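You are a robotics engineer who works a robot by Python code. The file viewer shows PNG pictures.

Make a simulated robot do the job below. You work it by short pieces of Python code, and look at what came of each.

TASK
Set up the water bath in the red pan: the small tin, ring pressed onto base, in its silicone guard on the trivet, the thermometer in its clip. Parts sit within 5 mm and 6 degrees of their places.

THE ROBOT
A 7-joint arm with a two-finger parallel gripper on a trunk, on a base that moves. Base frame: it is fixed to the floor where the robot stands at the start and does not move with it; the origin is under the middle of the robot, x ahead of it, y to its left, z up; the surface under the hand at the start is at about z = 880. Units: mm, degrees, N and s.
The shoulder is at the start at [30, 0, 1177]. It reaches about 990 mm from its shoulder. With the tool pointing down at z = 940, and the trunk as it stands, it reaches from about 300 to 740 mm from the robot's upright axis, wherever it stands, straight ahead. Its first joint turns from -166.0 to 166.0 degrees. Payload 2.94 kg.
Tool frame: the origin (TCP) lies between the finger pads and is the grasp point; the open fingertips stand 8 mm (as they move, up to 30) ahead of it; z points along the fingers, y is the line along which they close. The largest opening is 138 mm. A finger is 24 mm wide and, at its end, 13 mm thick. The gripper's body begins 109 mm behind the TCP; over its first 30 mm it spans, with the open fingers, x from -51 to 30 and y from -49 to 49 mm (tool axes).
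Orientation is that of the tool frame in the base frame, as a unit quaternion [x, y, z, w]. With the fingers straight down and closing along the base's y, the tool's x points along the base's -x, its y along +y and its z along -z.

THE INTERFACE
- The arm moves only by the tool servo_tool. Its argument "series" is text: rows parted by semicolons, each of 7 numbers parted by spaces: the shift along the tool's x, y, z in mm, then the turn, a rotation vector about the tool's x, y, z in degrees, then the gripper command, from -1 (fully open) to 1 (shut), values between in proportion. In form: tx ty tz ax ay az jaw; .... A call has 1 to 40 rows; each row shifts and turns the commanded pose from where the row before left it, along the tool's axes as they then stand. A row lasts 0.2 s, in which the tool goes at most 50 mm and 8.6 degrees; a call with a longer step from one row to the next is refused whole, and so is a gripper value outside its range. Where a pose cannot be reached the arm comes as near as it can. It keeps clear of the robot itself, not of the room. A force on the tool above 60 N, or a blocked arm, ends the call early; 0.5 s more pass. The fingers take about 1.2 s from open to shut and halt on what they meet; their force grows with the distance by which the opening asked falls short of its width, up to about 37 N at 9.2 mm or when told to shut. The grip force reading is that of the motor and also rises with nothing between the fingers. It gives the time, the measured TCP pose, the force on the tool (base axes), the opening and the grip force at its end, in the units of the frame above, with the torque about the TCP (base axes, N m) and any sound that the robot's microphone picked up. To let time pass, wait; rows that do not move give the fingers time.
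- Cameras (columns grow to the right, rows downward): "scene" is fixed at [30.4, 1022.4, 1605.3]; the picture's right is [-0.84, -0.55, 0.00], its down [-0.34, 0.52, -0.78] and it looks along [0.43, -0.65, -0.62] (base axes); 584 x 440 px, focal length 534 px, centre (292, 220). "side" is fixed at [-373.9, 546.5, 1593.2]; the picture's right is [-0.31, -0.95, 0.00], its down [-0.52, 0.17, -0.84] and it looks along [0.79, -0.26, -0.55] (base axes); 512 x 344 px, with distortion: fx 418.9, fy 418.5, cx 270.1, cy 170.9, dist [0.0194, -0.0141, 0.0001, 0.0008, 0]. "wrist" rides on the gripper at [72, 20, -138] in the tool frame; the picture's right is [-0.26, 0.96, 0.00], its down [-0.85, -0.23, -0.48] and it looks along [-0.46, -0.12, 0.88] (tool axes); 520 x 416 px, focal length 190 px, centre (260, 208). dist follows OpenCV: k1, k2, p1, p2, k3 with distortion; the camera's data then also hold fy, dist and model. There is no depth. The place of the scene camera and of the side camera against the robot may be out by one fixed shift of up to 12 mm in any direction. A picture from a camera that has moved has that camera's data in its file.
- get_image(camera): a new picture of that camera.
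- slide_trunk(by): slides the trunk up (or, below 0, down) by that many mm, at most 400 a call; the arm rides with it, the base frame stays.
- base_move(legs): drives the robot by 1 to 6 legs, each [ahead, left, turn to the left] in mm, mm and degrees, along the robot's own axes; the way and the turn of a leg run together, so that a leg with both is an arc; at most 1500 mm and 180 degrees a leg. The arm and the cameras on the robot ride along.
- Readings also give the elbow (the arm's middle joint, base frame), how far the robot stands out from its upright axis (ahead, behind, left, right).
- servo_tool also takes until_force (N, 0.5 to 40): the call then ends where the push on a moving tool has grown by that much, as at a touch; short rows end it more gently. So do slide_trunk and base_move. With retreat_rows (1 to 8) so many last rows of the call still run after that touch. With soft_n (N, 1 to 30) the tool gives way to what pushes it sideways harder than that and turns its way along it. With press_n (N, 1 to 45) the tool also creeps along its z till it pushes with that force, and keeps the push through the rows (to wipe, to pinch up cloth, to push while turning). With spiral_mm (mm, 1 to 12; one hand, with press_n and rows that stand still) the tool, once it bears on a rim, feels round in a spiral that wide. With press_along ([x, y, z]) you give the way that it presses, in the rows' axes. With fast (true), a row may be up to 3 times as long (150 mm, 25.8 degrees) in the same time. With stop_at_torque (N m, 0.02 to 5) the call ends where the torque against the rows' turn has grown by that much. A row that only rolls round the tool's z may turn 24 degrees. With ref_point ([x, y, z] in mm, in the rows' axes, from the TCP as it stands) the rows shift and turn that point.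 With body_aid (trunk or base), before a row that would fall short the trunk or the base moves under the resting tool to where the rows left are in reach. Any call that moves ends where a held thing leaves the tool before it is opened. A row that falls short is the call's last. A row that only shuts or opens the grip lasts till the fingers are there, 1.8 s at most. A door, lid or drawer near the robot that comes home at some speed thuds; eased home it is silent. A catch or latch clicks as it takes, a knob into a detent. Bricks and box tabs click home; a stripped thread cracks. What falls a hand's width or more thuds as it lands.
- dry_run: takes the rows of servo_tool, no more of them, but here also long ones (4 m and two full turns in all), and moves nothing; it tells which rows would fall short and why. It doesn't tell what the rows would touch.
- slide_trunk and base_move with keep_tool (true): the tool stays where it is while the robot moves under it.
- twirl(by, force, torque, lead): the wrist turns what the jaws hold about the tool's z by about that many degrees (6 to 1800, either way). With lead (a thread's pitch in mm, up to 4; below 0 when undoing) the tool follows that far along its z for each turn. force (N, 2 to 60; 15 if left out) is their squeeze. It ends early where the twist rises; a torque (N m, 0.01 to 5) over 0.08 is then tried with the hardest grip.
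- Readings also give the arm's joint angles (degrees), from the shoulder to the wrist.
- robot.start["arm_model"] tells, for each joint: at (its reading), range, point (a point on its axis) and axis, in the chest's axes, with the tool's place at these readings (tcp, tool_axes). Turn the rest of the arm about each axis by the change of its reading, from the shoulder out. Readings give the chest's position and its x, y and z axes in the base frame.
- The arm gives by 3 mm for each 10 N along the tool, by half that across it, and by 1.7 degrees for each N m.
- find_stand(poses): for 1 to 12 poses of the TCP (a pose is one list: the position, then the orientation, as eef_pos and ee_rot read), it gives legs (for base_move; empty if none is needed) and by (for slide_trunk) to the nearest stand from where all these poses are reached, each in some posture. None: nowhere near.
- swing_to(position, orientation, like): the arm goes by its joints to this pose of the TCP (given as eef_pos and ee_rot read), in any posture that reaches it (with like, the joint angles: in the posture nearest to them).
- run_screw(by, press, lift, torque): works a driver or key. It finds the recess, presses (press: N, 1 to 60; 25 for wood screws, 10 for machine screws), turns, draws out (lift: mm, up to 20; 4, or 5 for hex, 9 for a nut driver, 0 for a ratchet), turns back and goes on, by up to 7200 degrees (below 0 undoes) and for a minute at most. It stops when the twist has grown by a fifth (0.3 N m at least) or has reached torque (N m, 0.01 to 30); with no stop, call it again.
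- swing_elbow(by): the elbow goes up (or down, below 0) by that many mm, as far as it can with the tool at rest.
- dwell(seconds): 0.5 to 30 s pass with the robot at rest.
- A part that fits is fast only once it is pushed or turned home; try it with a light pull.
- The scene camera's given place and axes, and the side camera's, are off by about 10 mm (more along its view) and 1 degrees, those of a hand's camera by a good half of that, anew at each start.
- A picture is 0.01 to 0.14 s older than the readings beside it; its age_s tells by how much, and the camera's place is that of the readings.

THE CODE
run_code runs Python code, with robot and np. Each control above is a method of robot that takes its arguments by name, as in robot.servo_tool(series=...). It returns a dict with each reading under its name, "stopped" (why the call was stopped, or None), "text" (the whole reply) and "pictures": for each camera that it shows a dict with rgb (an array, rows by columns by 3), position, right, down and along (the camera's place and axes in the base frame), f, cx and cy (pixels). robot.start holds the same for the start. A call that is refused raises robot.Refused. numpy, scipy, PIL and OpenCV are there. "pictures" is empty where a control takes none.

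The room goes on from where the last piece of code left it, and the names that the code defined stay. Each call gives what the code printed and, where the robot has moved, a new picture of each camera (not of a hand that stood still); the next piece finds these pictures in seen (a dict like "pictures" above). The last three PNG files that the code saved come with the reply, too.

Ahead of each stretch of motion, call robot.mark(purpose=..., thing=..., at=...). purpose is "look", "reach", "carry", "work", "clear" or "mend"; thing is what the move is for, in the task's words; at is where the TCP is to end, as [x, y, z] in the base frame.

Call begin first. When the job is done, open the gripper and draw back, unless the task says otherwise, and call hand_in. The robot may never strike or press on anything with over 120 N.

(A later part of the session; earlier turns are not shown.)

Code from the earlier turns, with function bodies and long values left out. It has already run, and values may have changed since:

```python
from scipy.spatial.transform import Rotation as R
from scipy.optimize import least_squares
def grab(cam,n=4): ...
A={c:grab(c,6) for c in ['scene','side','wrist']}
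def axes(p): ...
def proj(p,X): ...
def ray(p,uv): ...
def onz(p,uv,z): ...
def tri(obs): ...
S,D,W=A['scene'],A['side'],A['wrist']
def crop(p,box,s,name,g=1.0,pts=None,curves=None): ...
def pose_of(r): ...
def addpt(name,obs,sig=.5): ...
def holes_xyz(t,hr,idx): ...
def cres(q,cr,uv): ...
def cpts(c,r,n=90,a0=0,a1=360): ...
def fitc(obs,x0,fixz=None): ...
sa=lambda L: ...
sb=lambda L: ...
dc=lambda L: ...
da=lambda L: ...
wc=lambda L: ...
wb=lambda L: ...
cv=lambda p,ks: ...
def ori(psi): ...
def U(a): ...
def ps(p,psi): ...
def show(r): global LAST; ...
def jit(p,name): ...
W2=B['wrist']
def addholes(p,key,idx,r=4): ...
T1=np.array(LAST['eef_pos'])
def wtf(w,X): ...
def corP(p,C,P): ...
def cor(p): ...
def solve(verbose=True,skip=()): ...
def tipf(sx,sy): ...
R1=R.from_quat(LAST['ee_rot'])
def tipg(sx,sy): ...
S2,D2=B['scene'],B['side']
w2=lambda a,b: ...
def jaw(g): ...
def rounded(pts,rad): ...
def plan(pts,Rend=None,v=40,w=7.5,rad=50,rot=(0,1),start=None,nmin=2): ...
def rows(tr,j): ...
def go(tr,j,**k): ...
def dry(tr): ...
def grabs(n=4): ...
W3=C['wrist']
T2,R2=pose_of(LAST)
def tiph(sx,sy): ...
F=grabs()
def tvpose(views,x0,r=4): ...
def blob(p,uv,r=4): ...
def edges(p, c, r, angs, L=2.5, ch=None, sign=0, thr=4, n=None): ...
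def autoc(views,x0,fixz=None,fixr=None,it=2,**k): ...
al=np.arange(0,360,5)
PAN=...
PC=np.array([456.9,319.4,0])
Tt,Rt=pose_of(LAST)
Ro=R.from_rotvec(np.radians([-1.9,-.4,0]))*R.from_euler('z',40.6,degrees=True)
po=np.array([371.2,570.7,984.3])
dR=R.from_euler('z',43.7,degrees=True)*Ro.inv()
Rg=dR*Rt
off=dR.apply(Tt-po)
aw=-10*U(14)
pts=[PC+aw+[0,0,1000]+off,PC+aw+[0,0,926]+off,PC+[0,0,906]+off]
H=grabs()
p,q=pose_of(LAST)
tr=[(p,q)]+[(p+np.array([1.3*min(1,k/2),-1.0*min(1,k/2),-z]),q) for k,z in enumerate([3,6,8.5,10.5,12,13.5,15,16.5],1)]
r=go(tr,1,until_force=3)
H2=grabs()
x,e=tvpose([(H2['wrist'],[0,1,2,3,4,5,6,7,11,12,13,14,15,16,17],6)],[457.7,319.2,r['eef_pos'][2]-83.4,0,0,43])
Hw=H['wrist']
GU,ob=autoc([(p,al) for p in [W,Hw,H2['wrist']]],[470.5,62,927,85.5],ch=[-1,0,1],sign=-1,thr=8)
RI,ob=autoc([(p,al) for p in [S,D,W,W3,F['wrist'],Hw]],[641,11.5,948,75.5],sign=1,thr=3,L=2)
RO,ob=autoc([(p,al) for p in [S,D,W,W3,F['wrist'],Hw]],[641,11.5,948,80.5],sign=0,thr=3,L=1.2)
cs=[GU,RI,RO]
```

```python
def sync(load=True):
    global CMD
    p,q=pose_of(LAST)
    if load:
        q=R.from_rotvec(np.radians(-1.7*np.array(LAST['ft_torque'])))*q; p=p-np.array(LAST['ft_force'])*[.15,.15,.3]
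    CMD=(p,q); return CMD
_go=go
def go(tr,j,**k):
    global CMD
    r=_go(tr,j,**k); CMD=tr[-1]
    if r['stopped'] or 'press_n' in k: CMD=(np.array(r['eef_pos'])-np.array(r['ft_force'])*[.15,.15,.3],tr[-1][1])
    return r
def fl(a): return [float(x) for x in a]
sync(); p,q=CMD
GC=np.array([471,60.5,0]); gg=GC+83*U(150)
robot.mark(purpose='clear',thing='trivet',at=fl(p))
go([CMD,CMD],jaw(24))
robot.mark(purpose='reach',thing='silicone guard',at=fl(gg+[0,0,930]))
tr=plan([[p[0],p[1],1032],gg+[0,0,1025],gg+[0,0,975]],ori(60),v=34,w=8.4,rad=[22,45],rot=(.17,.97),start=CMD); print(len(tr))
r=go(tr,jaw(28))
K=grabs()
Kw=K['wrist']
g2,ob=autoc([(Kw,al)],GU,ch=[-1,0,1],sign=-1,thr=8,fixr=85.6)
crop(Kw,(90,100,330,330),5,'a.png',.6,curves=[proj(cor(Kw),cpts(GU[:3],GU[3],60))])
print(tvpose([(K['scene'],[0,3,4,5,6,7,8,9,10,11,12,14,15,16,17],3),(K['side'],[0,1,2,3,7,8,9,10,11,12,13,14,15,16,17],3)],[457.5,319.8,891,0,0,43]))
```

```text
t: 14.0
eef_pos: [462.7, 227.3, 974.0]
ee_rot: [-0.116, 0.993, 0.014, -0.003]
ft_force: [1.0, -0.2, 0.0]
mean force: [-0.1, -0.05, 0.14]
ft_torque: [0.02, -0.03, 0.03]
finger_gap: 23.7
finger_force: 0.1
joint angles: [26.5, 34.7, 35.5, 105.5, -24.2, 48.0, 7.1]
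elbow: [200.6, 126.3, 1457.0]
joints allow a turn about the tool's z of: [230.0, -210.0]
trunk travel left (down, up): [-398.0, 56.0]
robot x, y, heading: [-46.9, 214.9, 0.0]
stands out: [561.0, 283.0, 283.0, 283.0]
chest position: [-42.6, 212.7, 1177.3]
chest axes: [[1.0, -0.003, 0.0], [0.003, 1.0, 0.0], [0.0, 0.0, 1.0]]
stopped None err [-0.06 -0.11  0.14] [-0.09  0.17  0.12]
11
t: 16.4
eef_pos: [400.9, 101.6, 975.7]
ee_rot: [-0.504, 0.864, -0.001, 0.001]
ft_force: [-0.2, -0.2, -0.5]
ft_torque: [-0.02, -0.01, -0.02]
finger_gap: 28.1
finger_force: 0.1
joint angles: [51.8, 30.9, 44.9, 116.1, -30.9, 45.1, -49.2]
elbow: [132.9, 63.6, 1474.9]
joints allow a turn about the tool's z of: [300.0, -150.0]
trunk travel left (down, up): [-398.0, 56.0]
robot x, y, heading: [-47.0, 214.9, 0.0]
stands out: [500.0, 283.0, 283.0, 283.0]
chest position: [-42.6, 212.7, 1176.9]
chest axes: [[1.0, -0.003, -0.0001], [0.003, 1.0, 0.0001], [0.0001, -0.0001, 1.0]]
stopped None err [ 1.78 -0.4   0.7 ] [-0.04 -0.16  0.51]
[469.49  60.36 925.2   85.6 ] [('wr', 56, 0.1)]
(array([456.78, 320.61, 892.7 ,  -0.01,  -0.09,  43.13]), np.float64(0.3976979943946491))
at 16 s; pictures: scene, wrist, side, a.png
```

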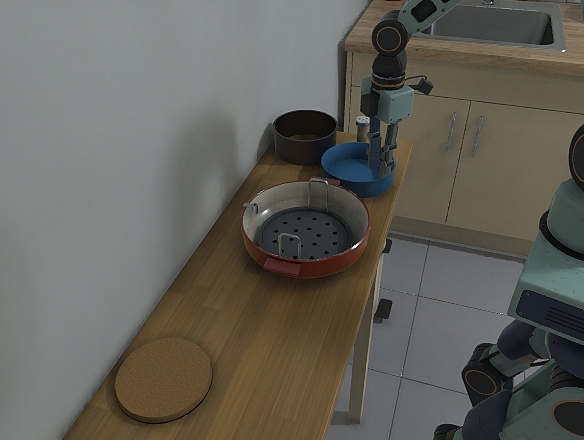

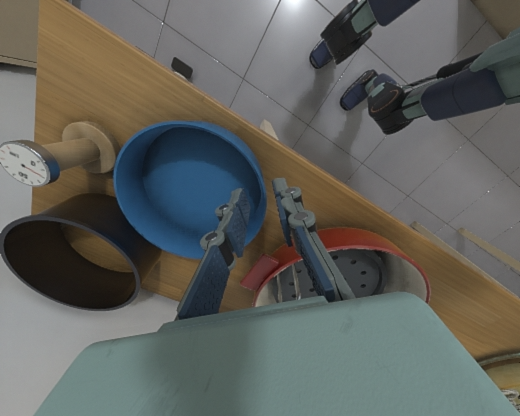

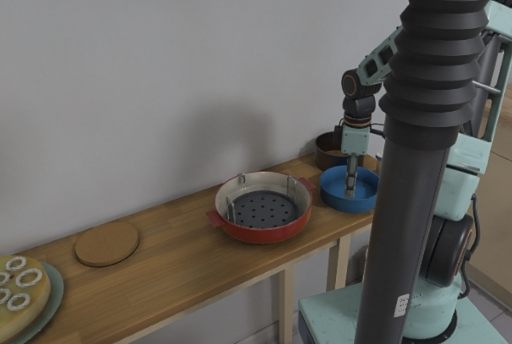

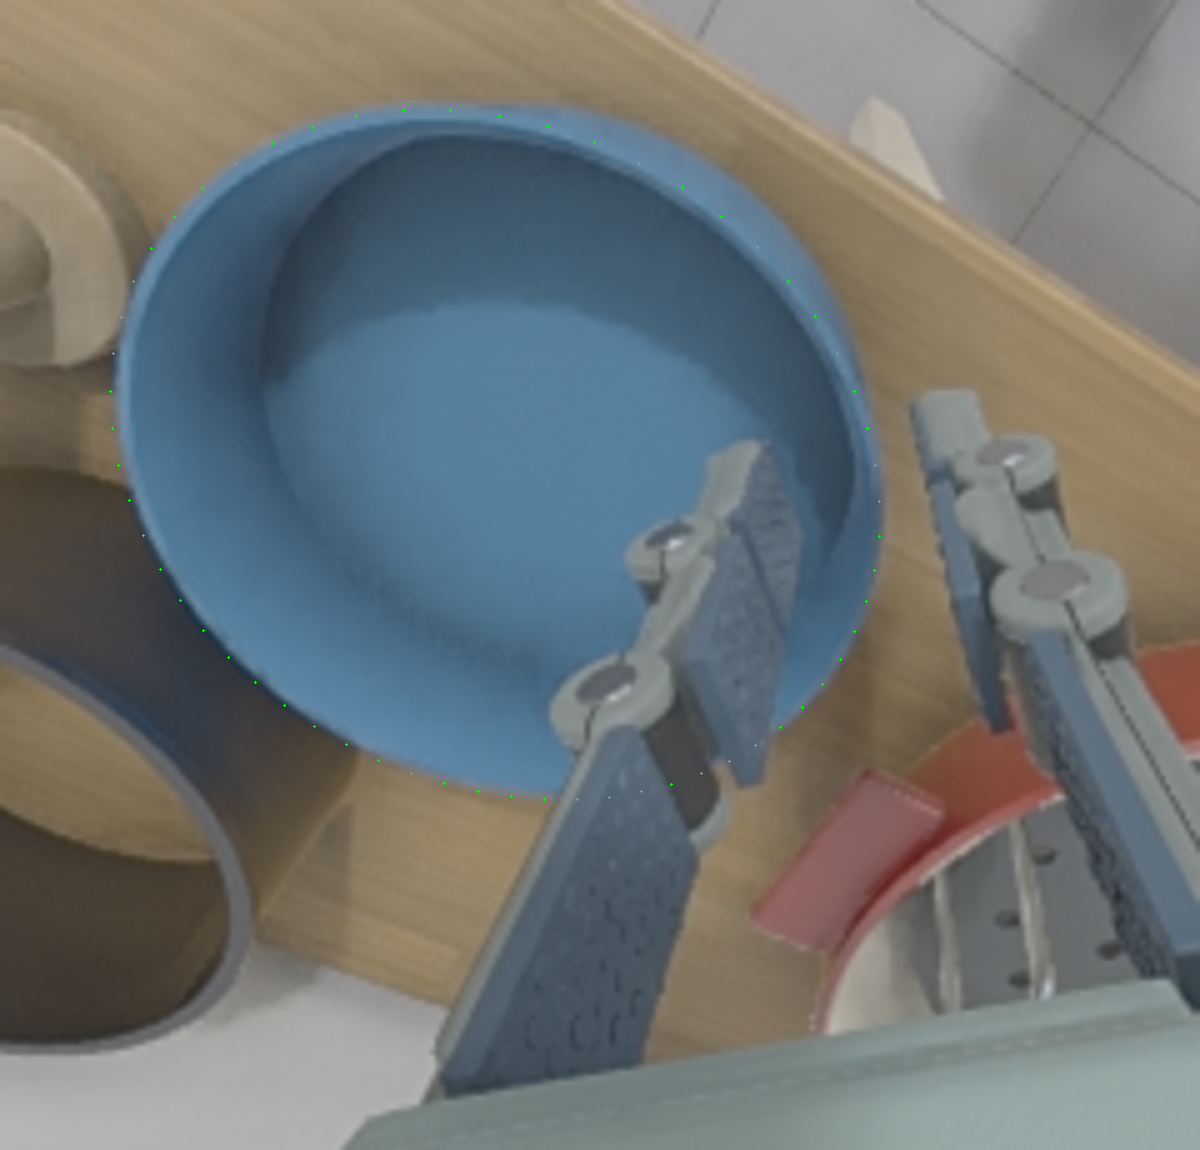

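```python
kk=lambda L:[(90+a/5,100+b/5) for a,b in L]; hh=lambda L:[(a/5,100+b/5) for a,b in L]
def radii(p,uv,c,z): X=onz(cor(p),uv,z); return np.hypot(X[:,0]-c[0],X[:,1]-c[1])
print('floor in',radii(Kw,kk([(262,350),(290,235),(350,167),(290,490),(400,605)]),g2,882))
print('floor in H',radii(Hw,hh([(372,300),(420,170),(430,470),(600,625),(760,657),(900,610)]),GU,882))
print('bot out',radii(Kw,kk([(600,112),(700,152),(800,255),(852,360)]),g2,879.5))
print('bot out H',radii(Hw,hh([(650,90),(780,135),(900,235),(970,350),(990,470)]),GU,879.5))
print('top in',radii(Kw,kk([(132,380),(200,212),(400,122),(170,540)]),g2,925.2))
crop(S,(312,135,402,202),12,'a.png',.6)
crop(W3,(0,185,110,300),10,'b.png',.6)
crop(Kw,(0,110,130,200),9,'c.png',.8)
```

```text
floor in [78.26 79.89 80.44 79.18 76.01]
floor in H [78.37 78.77 77.92 81.73 79.49 77.7 ]
bot out [83.66 84.03 81.47 81.04]
bot out H [82.99 83.39 82.39 81.78 81.6 ]
top in [82.44 83.25 83.01 81.32]
at 16 s; pictures: a.png, b.png, c.png
```

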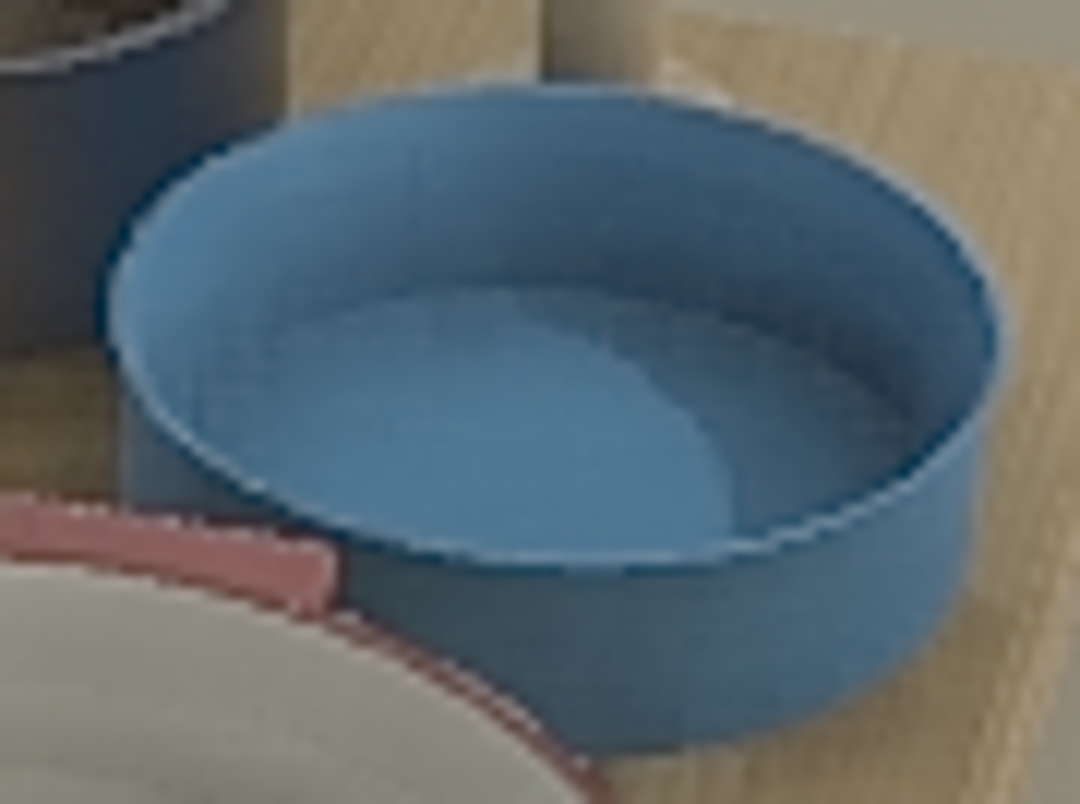

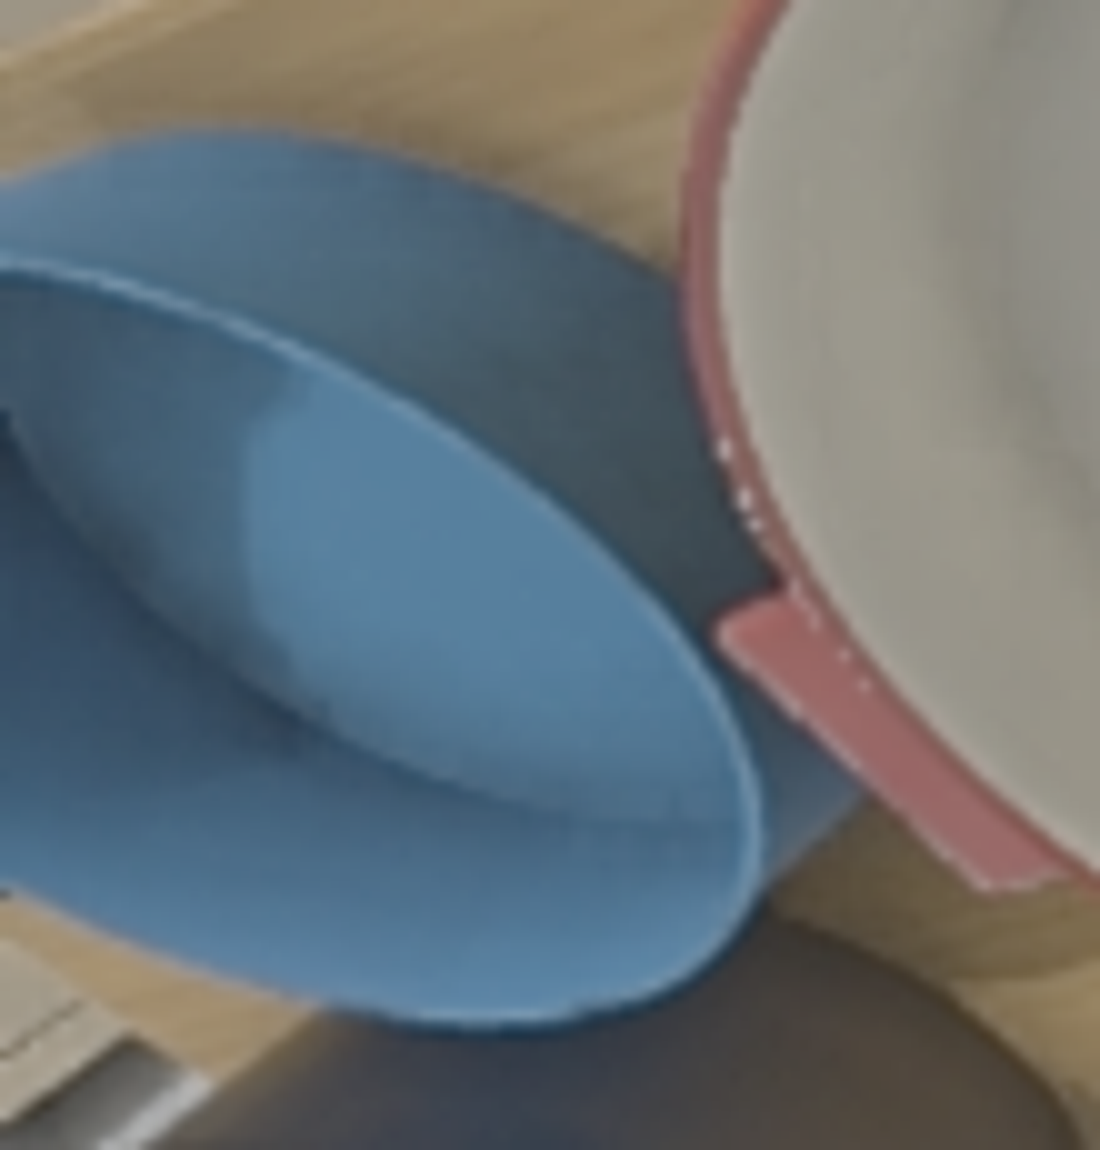

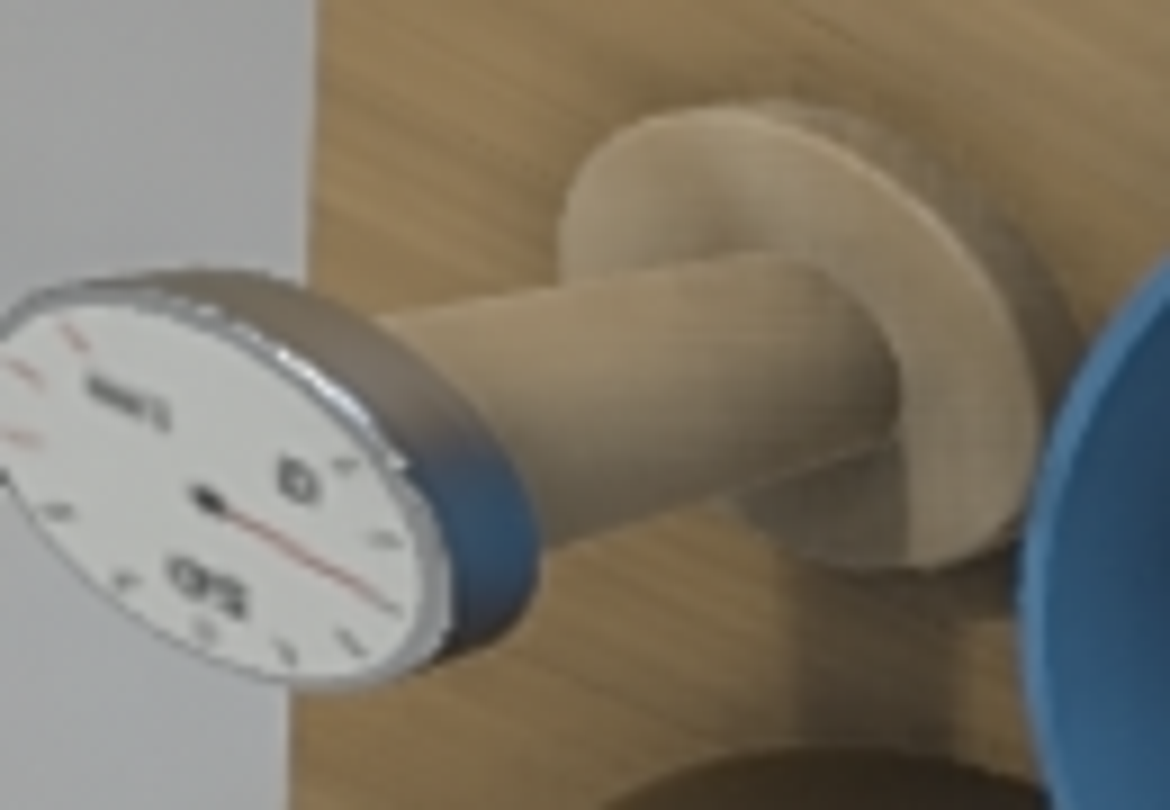

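```python
sync(False)
GC=np.array([469.7,60.4,0]); gg=GC+82.2*U(150)
Rg=ori(60)*R.from_euler('x',5,degrees=True)
robot.mark(purpose='reach',thing='silicone guard',at=fl(gg+[0,0,929]))
tr=plan([gg+[0,0,929]],Rg,v=20,start=CMD); n=len(tr)-1; tr+=[tr[-1]]
r=go(tr,[jaw(22)]*n+[1])
L=grabs()
crop(L['wrist'],(60,80,330,330),4,'a.png',.6,curves=[proj(cor(L['wrist']),cpts(g2[:3],g2[3],60))])
```

```text
t: 18.2
eef_pos: [397.8, 100.6, 930.1]
ee_rot: [-0.5, 0.865, -0.035, 0.019]
ft_force: [-0.3, -0.2, 0.5]
ft_torque: [0.06, 0.15, -0.03]
finger_gap: 5.3
finger_force: 35.9
joint angles: [46.0, 32.5, 37.4, 121.7, -39.7, 33.1, -40.3]
elbow: [153.1, 71.2, 1465.4]
joints allow a turn about the tool's z of: [300.0, -150.0]
trunk travel left (down, up): [-398.0, 56.0]
robot x, y, heading: [-47.0, 214.9, 0.0]
stands out: [489.0, 283.0, 283.0, 283.0]
chest position: [-42.7, 212.7, 1176.9]
chest axes: [[1.0, -0.003, 0.0], [0.003, 1.0, 0.0], [0.0, 0.0, 1.0]]
stopped None err [-0.71 -0.9   1.1 ] [0.11 0.44 0.05]
at 18 s; pictures: scene, wrist, side, a.png
```

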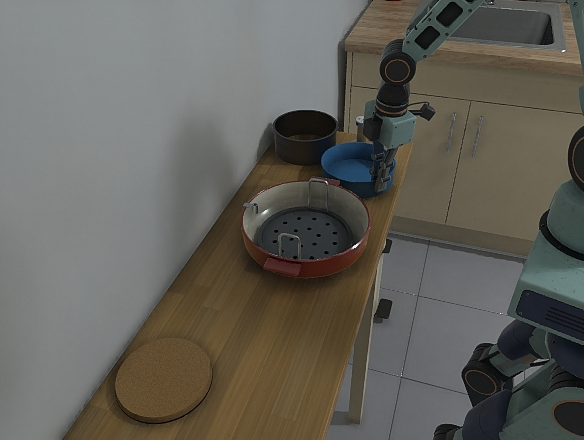

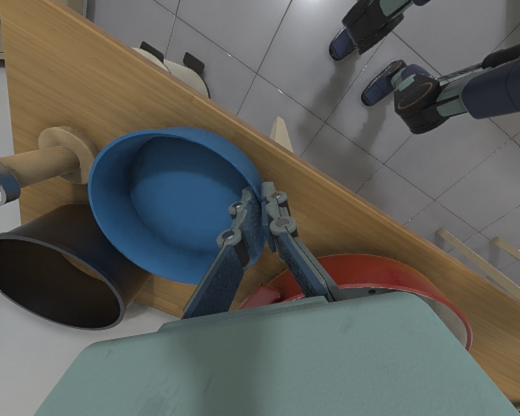

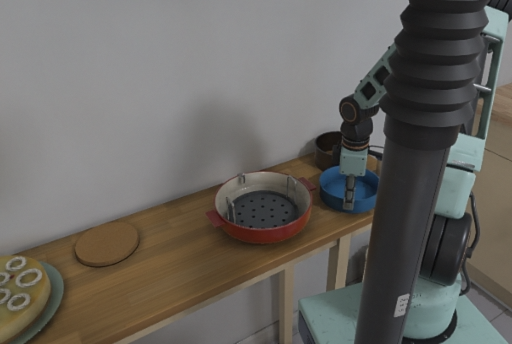

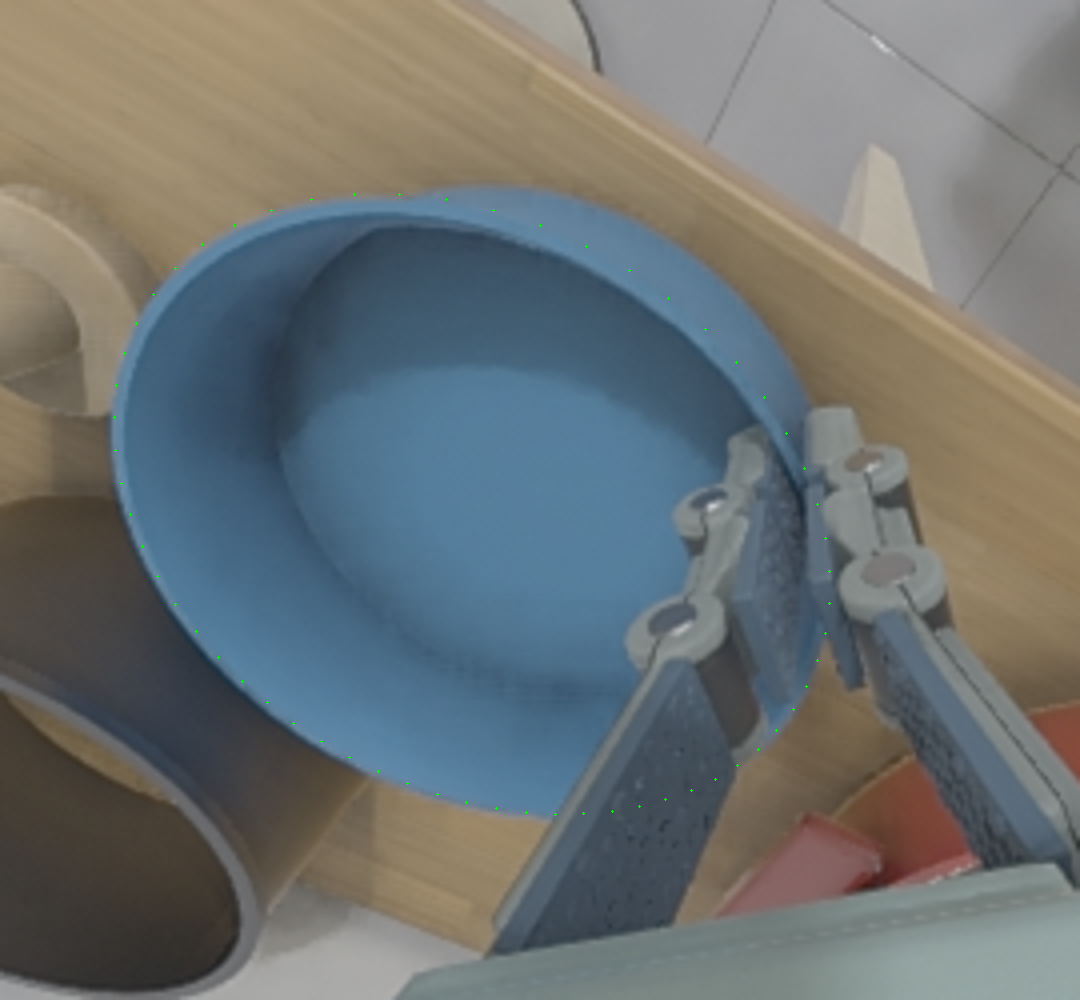

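```python
TV=np.array([457.1,320.2,0]); d=TV-GC
p,q=CMD
robot.mark(purpose='carry',thing='silicone guard',at=fl(p+d+[0,0,12]))
tr=plan([p+[0,0,128],p+d+[0,0,128],p+d+[0,0,112]],None,v=38,rad=[40,30],start=CMD); print(len(tr))
r=go(tr,1)
M=grabs()
Mw=M['wrist']
crop(Mw,(60,80,330,330),4,'a.png',.6)
crop(M['scene'],(225,120,385,290),6,'b.png',.6)
```

```text
14
t: 19.5
eef_pos: [398.6, 118.2, 1047.5]
ee_rot: [-0.501, 0.865, -0.04, 0.021]
ft_force: [-0.5, -0.8, -0.7]
ft_torque: [-0.02, 0.01, -0.01]
finger_gap: 0.1
finger_force: 29.5
joint angles: [55.7, 18.3, 50.4, 118.2, -22.2, 47.3, -52.9]
elbow: [83.8, 117.3, 1512.3]
joints allow a turn about the tool's z of: [240.0, -150.0]
trunk travel left (down, up): [-397.0, 57.0]
robot x, y, heading: [-47.0, 215.0, 0.0]
stands out: [489.0, 283.0, 283.0, 283.0]
chest position: [-42.7, 213.2, 1176.8]
chest axes: [[1.0, -0.003, 0.0001], [0.003, 1.0, -0.0005], [-0.0001, 0.0005, 1.0]]
stopped in row 5: the held thing left the tool; the commanded pose is now the measured one
stopped stopped in row 5: the held thing left the tool; the commanded pose is now the measured one err [  12.69 -243.1     6.5 ] [-0.27 -0.04  0.15]
at 20 s; pictures: scene, wrist, side, a.png, b.png
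```

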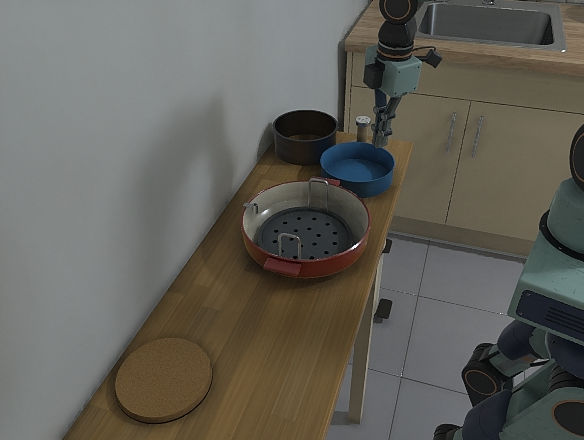

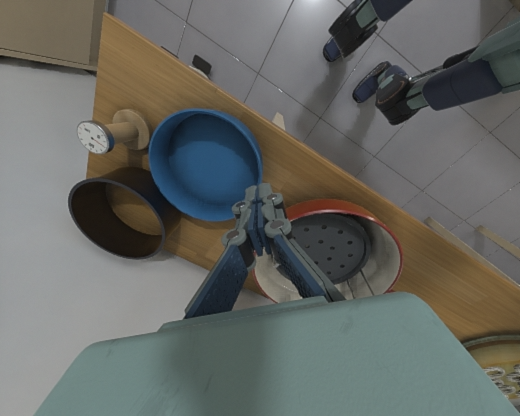

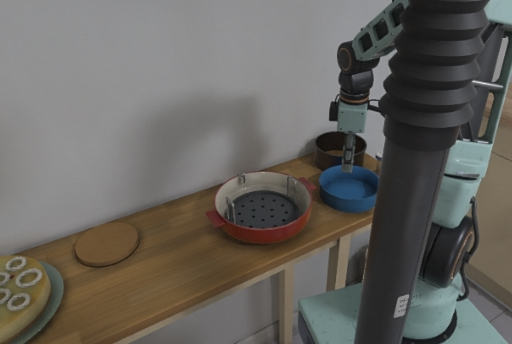

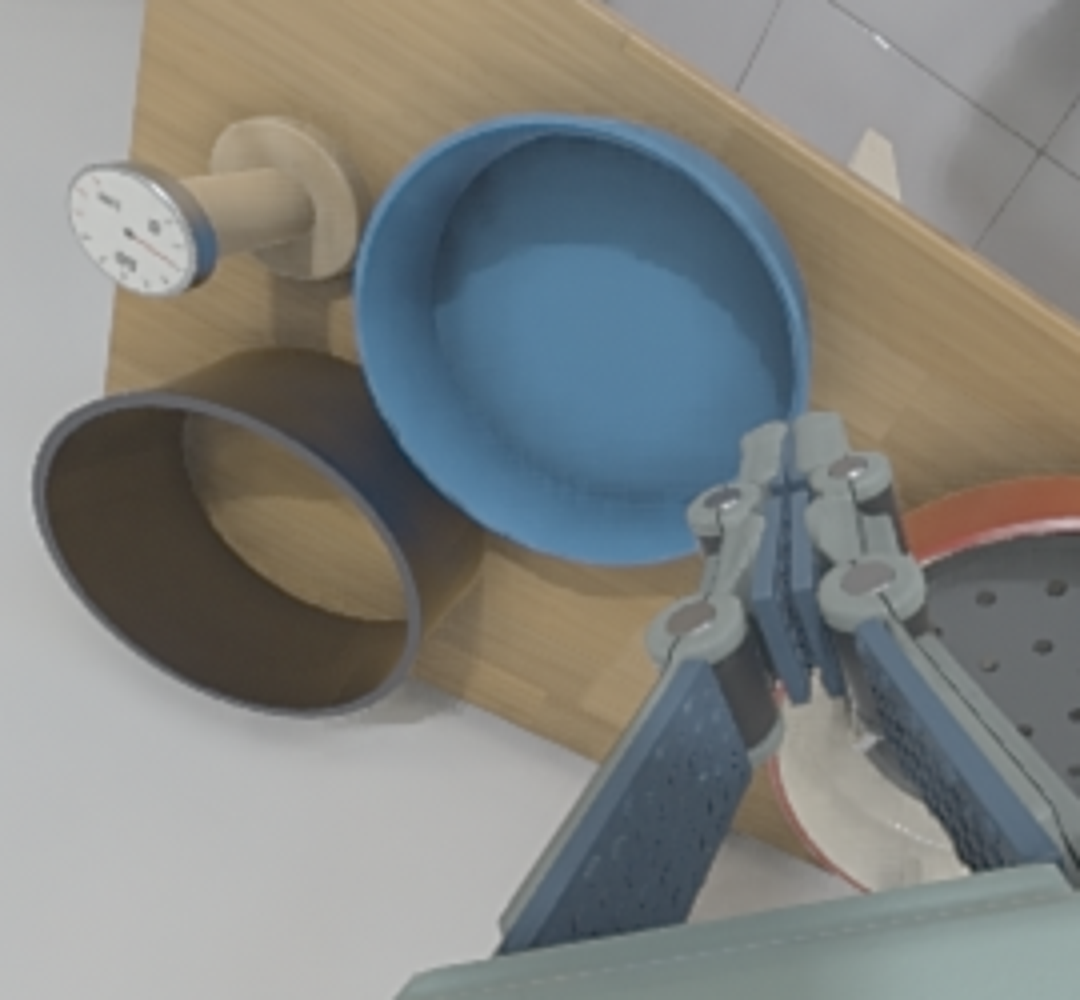

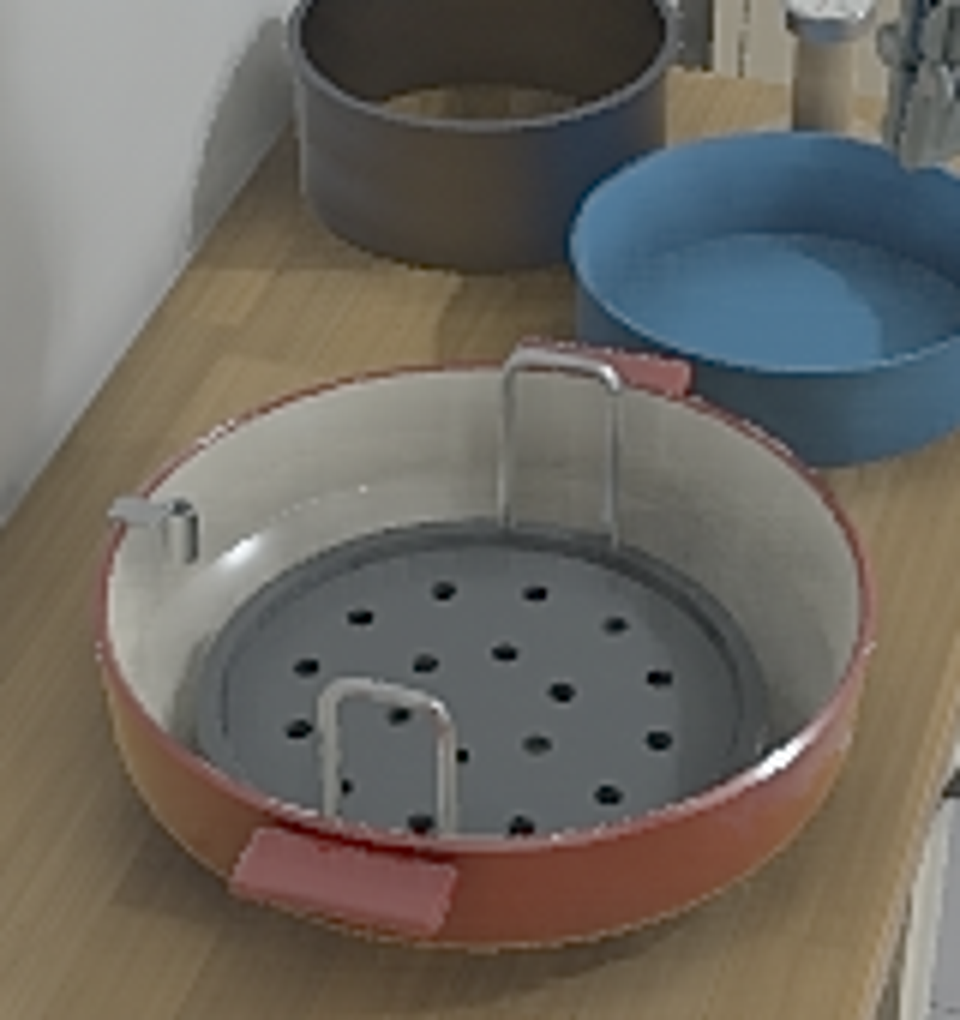

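```python
def nrm(x): return R.from_rotvec(np.radians([x[3],x[4],0])).apply([0,0,1.])
def pose5(specs,x0,it=2,prior=None,verbose=True):
    # specs: (view, dz, r, angs, kwargs)
    x=np.array(x0,float); x0=x.copy()
    for i in range(it):
        ob=[(cor(p),dz,r,edges(p,x[:3]+dz*nrm(x),r,a,n=nrm(x),**k)) for p,dz,r,a,k in specs]; ob=[o for o in ob if len(o[3])]
        pr=1e-4 if prior is None else np.array(prior)
        s=least_squares(lambda y:np.concatenate([cres(q,(y[:3]+dz*nrm(y),r,nrm(y)),u) for q,dz,r,u in ob]+[pr*(y-x0)]),x,loss='cauchy',f_scale=.4); x=s.x
    if verbose: print(x,[(q['cam'][:2],len(u),round(float(np.median(np.abs(cres(q,(x[:3]+dz*nrm(x),r,nrm(x)),u)))),2)) for q,dz,r,u in ob])
    return x,ob
def c5(x,dz,r,n=72):
    return R.from_rotvec(np.radians([x[3],x[4],0])).apply(cpts([0,0,dz],r,n))+x[:3]
kb=dict(ch=[-1,0,1],sign=-1,thr=8,L=3)
for V in (A,K,L,M):
    x,ob=pose5([(V['wrist'],0,85.6,al,kb),(V['scene'],0,85.6,np.arange(-150,30,5),kb),(V['side'],0,85.6,np.arange(-30,65,5),kb)],[470,60.4,925.3,0,0])
crop(L['wrist'],(205,160,315,280),9,'a.png',.6)
crop(L['scene'],(312,125,412,205),11,'b.png',.6)
crop(Mw,(205,160,315,280),9,'c.png',.6)
```

```text
[469.62  61.33 926.1   -0.24  -0.25] [('wr', 65, 0.2), ('sc', 36, 0.1), ('si', 19, 0.09)]
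[469.37  60.4  925.29  -0.03  -0.18] [('wr', 56, 0.1), ('sc', 30, 0.18), ('si', 17, 0.29)]
[470.04  61.03 926.04  -0.08  -0.45] [('wr', 49, 0.11), ('sc', 28, 0.29), ('si', 14, 0.1)]
[470.77  63.07 925.77  -0.75  -0.33] [('wr', 57, 0.18), ('sc', 36, 0.11), ('si', 15, 0.22)]
at 20 s; pictures: a.png, b.png, c.png
```

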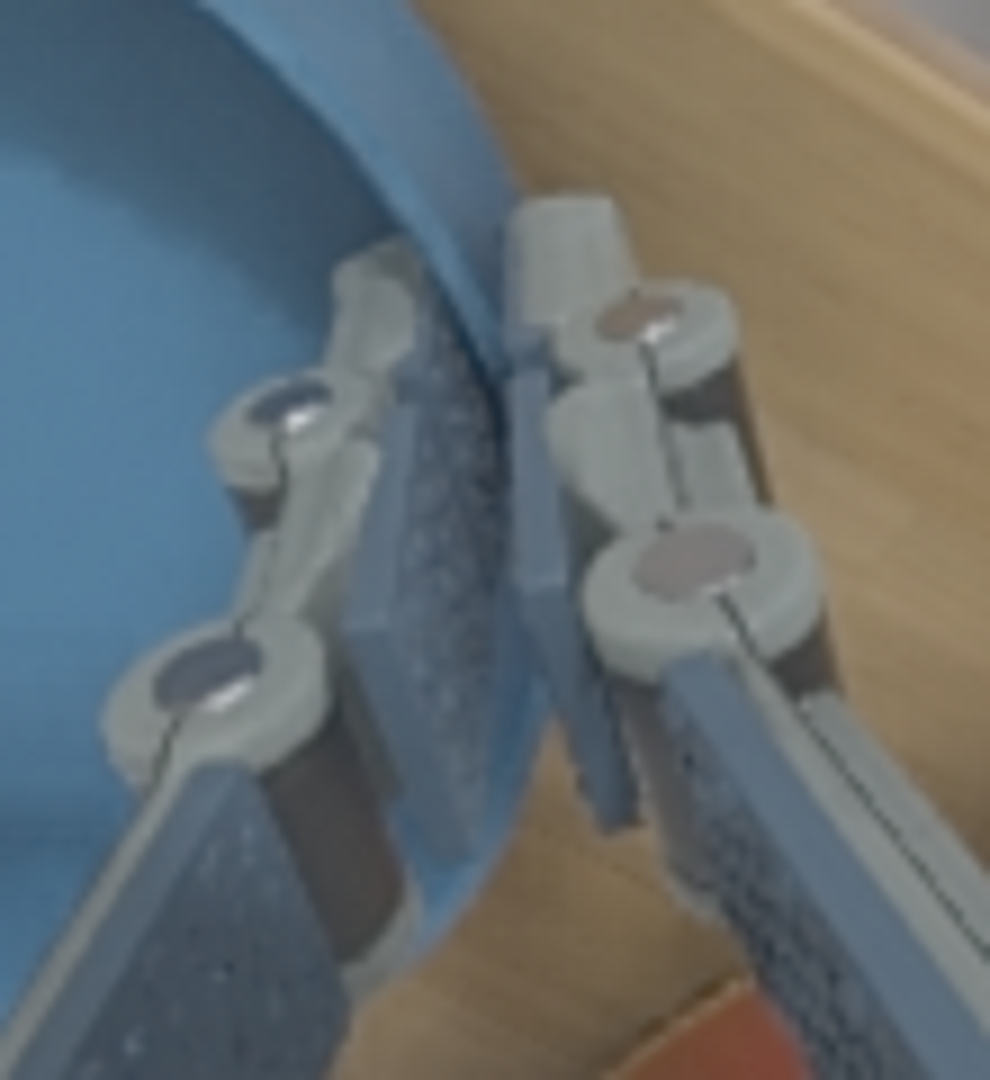

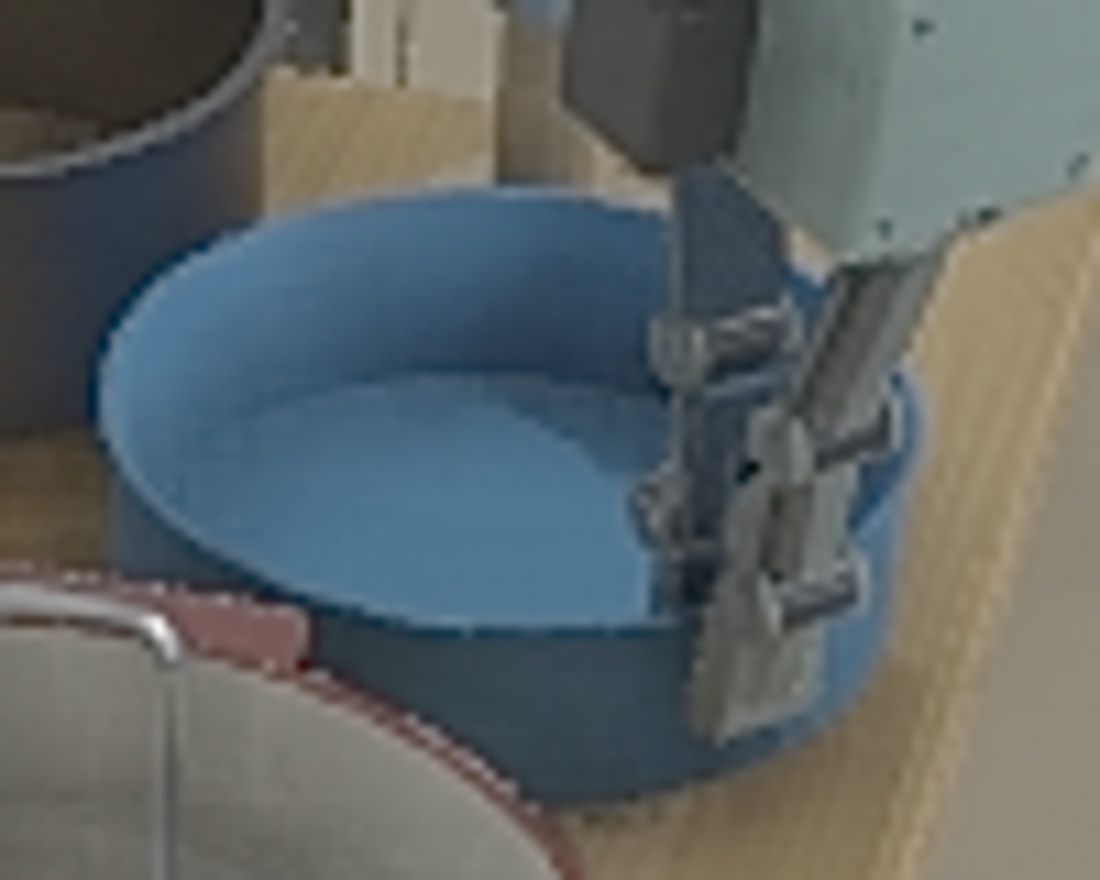

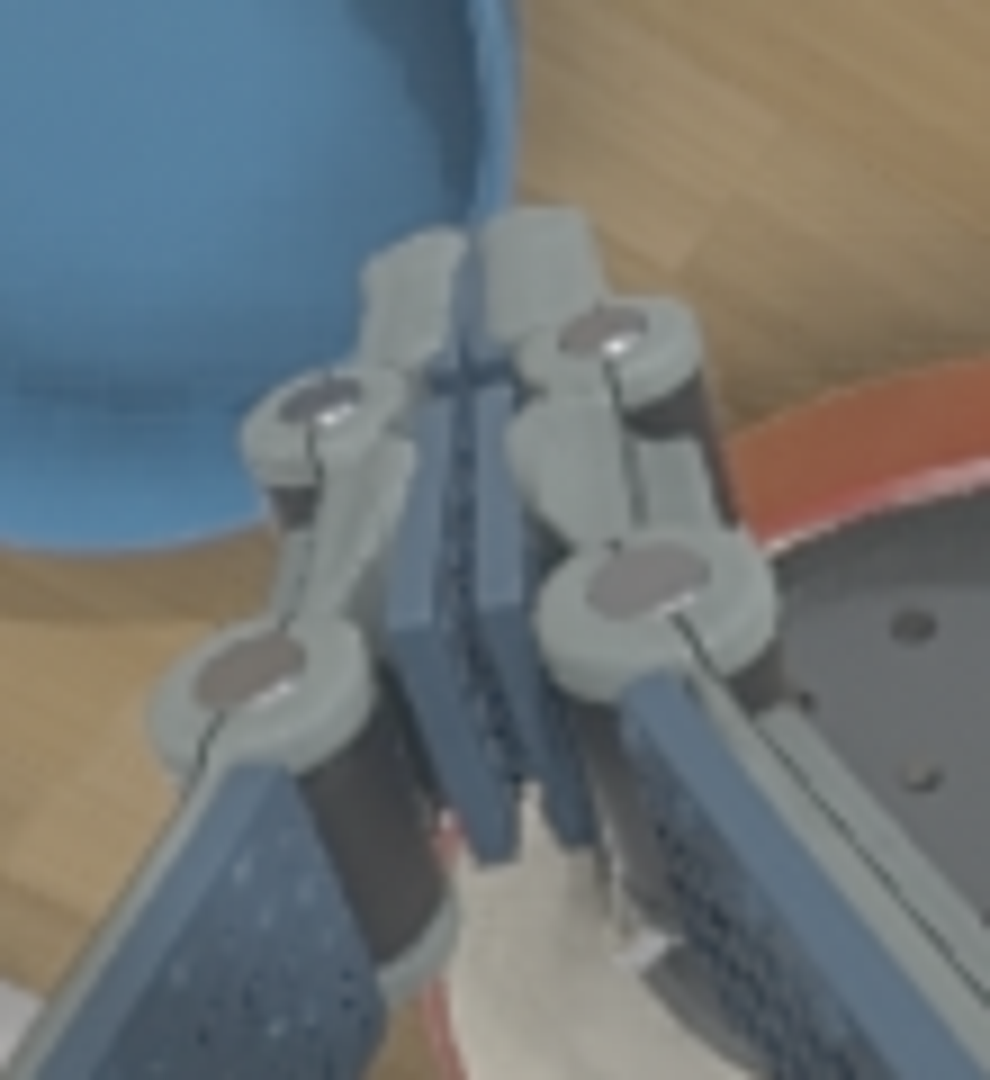

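```python
def onplane(q,uv,p0,n):
    d=ray(q,uv); t=((p0-q['position'])@n)/(d@n); return q['position']+d*t[:,None]
X=onplane(cor(W3),[(190+a/6,90+b/6) for a,b in [(314,592),(273,686),(272,706),(222,850)]],T2+R2.apply([11.75,0,0]),R2.apply([1,0,0])); print(R2.inv().apply(X-T2))
X=onplane(cor(W2),[(90+a/3,140+b/3) for a,b in [(743,97),(803,138),(816,150),(920,232),(283,215),(228,283),(221,292)]],T1+R1.apply([11.75,0,0]),R1.apply([1,0,0])); print(R1.inv().apply(X-T1))
X=onplane(cor(S2),[(270+a/8,60+b/8) for a,b in [(552,437),(562,280),(560,255),(570,82)]],T1+R1.apply([0,-69,0]),R1.apply([0,1,0])); print(R1.inv().apply(X-T1))
g3,ob=autoc([(Mw,al)],[470.8,63,925.3,85.6],ch=[-1,0,1],sign=-1,thr=8,fixr=85.6)
for V in (A,M): autoc([(V['scene'],np.arange(-150,30,5)),(V['side'],np.arange(-30,65,5))],[470.8,62,925.3,85.6],ch=[-1,0,1],sign=-1,thr=8,fixr=85.6,fixz=925.3)
```

```text
[[ 11.75 -14.05  26.61]
 [ 11.75 -17.06  -5.31]
 [ 11.75 -16.42 -11.5 ]
 [ 11.75 -18.04 -43.74]]
[[ 11.75  69.38   8.11]
 [ 11.75  71.41 -23.87]
 [ 11.75  71.14 -30.67]
 [ 11.75  71.66 -65.08]
 [ 11.75 -69.62   8.53]
 [ 11.75 -71.46 -26.04]
 [ 11.75 -71.56 -29.78]]
[[-11.35 -69.     8.19]
 [-10.57 -69.   -25.49]
 [-11.22 -69.   -30.51]
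 [-10.6  -69.   -65.38]]
[471.88  62.32 924.87  85.6 ] [('wr', 53, 0.1)]
[470.25  60.19 925.3   85.6 ] [('sc', 36, 0.1), ('si', 19, 0.21)]
[472.02  60.8  925.3   85.6 ] [('sc', 36, 0.13), ('si', 14, 0.27)]
at 20 s; pictures: none, as the robot has not moved
```

```python
sync(False)
GC=np.array([471.6,61.8,0]); gg=GC+80*U(150)
robot.mark(purpose='mend',thing='silicone guard',at=fl(gg+[0,0,918]))
tr=plan([gg+[0,0,985],gg+[0,0,918]],ori(60),v=26,rad=25,rot=(0,.6),start=CMD)
r=go(tr,jaw(26))
if not r['stopped'] and abs(r['ft_force'][2])<4:
    r=go([CMD,CMD],1)
L2=grabs()
crop(L2['wrist'],(205,160,315,280),9,'a.png',.6)
x,ob=pose5([(L2['wrist'],0,85.6,al,kb),(L2['scene'],0,85.6,np.arange(-150,30,5),kb),(L2['side'],0,85.6,np.arange(-30,65,5),kb)],[471.6,61.8,925.3,0,0])
```

```text
t: 21.5
eef_pos: [402.5, 101.3, 918.2]
ee_rot: [-0.501, 0.866, 0.001, 0.0]
ft_force: [0.0, 0.2, -0.8]
ft_torque: [-0.02, 0.0, 0.0]
finger_gap: 25.9
finger_force: 0.0
joint angles: [45.3, 36.7, 36.8, 116.9, -35.4, 37.8, -45.3]
elbow: [167.8, 59.8, 1449.4]
joints allow a turn about the tool's z of: [300.0, -150.0]
trunk travel left (down, up): [-397.0, 57.0]
robot x, y, heading: [-46.9, 214.9, 0.0]
stands out: [501.0, 283.0, 283.0, 283.0]
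chest position: [-42.6, 212.7, 1176.9]
chest axes: [[1.0, -0.003, -0.0001], [0.003, 1.0, 0.0], [0.0001, 0.0, 1.0]]
stopped None err [ 0.18 -0.5   0.2 ] [0.1  0.06 0.1 ]
t: 22.5
eef_pos: [401.6, 100.5, 917.8]
ee_rot: [-0.499, 0.866, -0.003, 0.004]
ft_force: [-0.8, -0.9, 1.0]
mean force: [-0.01, -0.16, 0.77]
ft_torque: [-0.17, -0.32, -0.11]
finger_gap: 4.3
finger_force: 34.8
joint angles: [45.2, 36.2, 36.5, 117.4, -35.8, 37.1, -44.7]
elbow: [165.8, 62.3, 1449.2]
joints allow a turn about the tool's z of: [300.0, -150.0]
trunk travel left (down, up): [-397.0, 57.0]
robot x, y, heading: [-46.9, 214.9, 0.0]
stands out: [500.0, 283.0, 283.0, 283.0]
chest position: [-42.7, 212.7, 1176.9]
chest axes: [[1.0, -0.0031, 0.0001], [0.0031, 1.0, 0.0], [-0.0001, 0.0, 1.0]]
stopped None err [-0.72 -1.3  -0.2 ] [-0.07 -0.57 -0.1 ]
[472.31  61.63 926.07   0.14   0.06] [('wr', 52, 0.12), ('sc', 29, 0.21), ('si', 14, 0.1)]
at 23 s; pictures: scene, wrist, side, a.png
```

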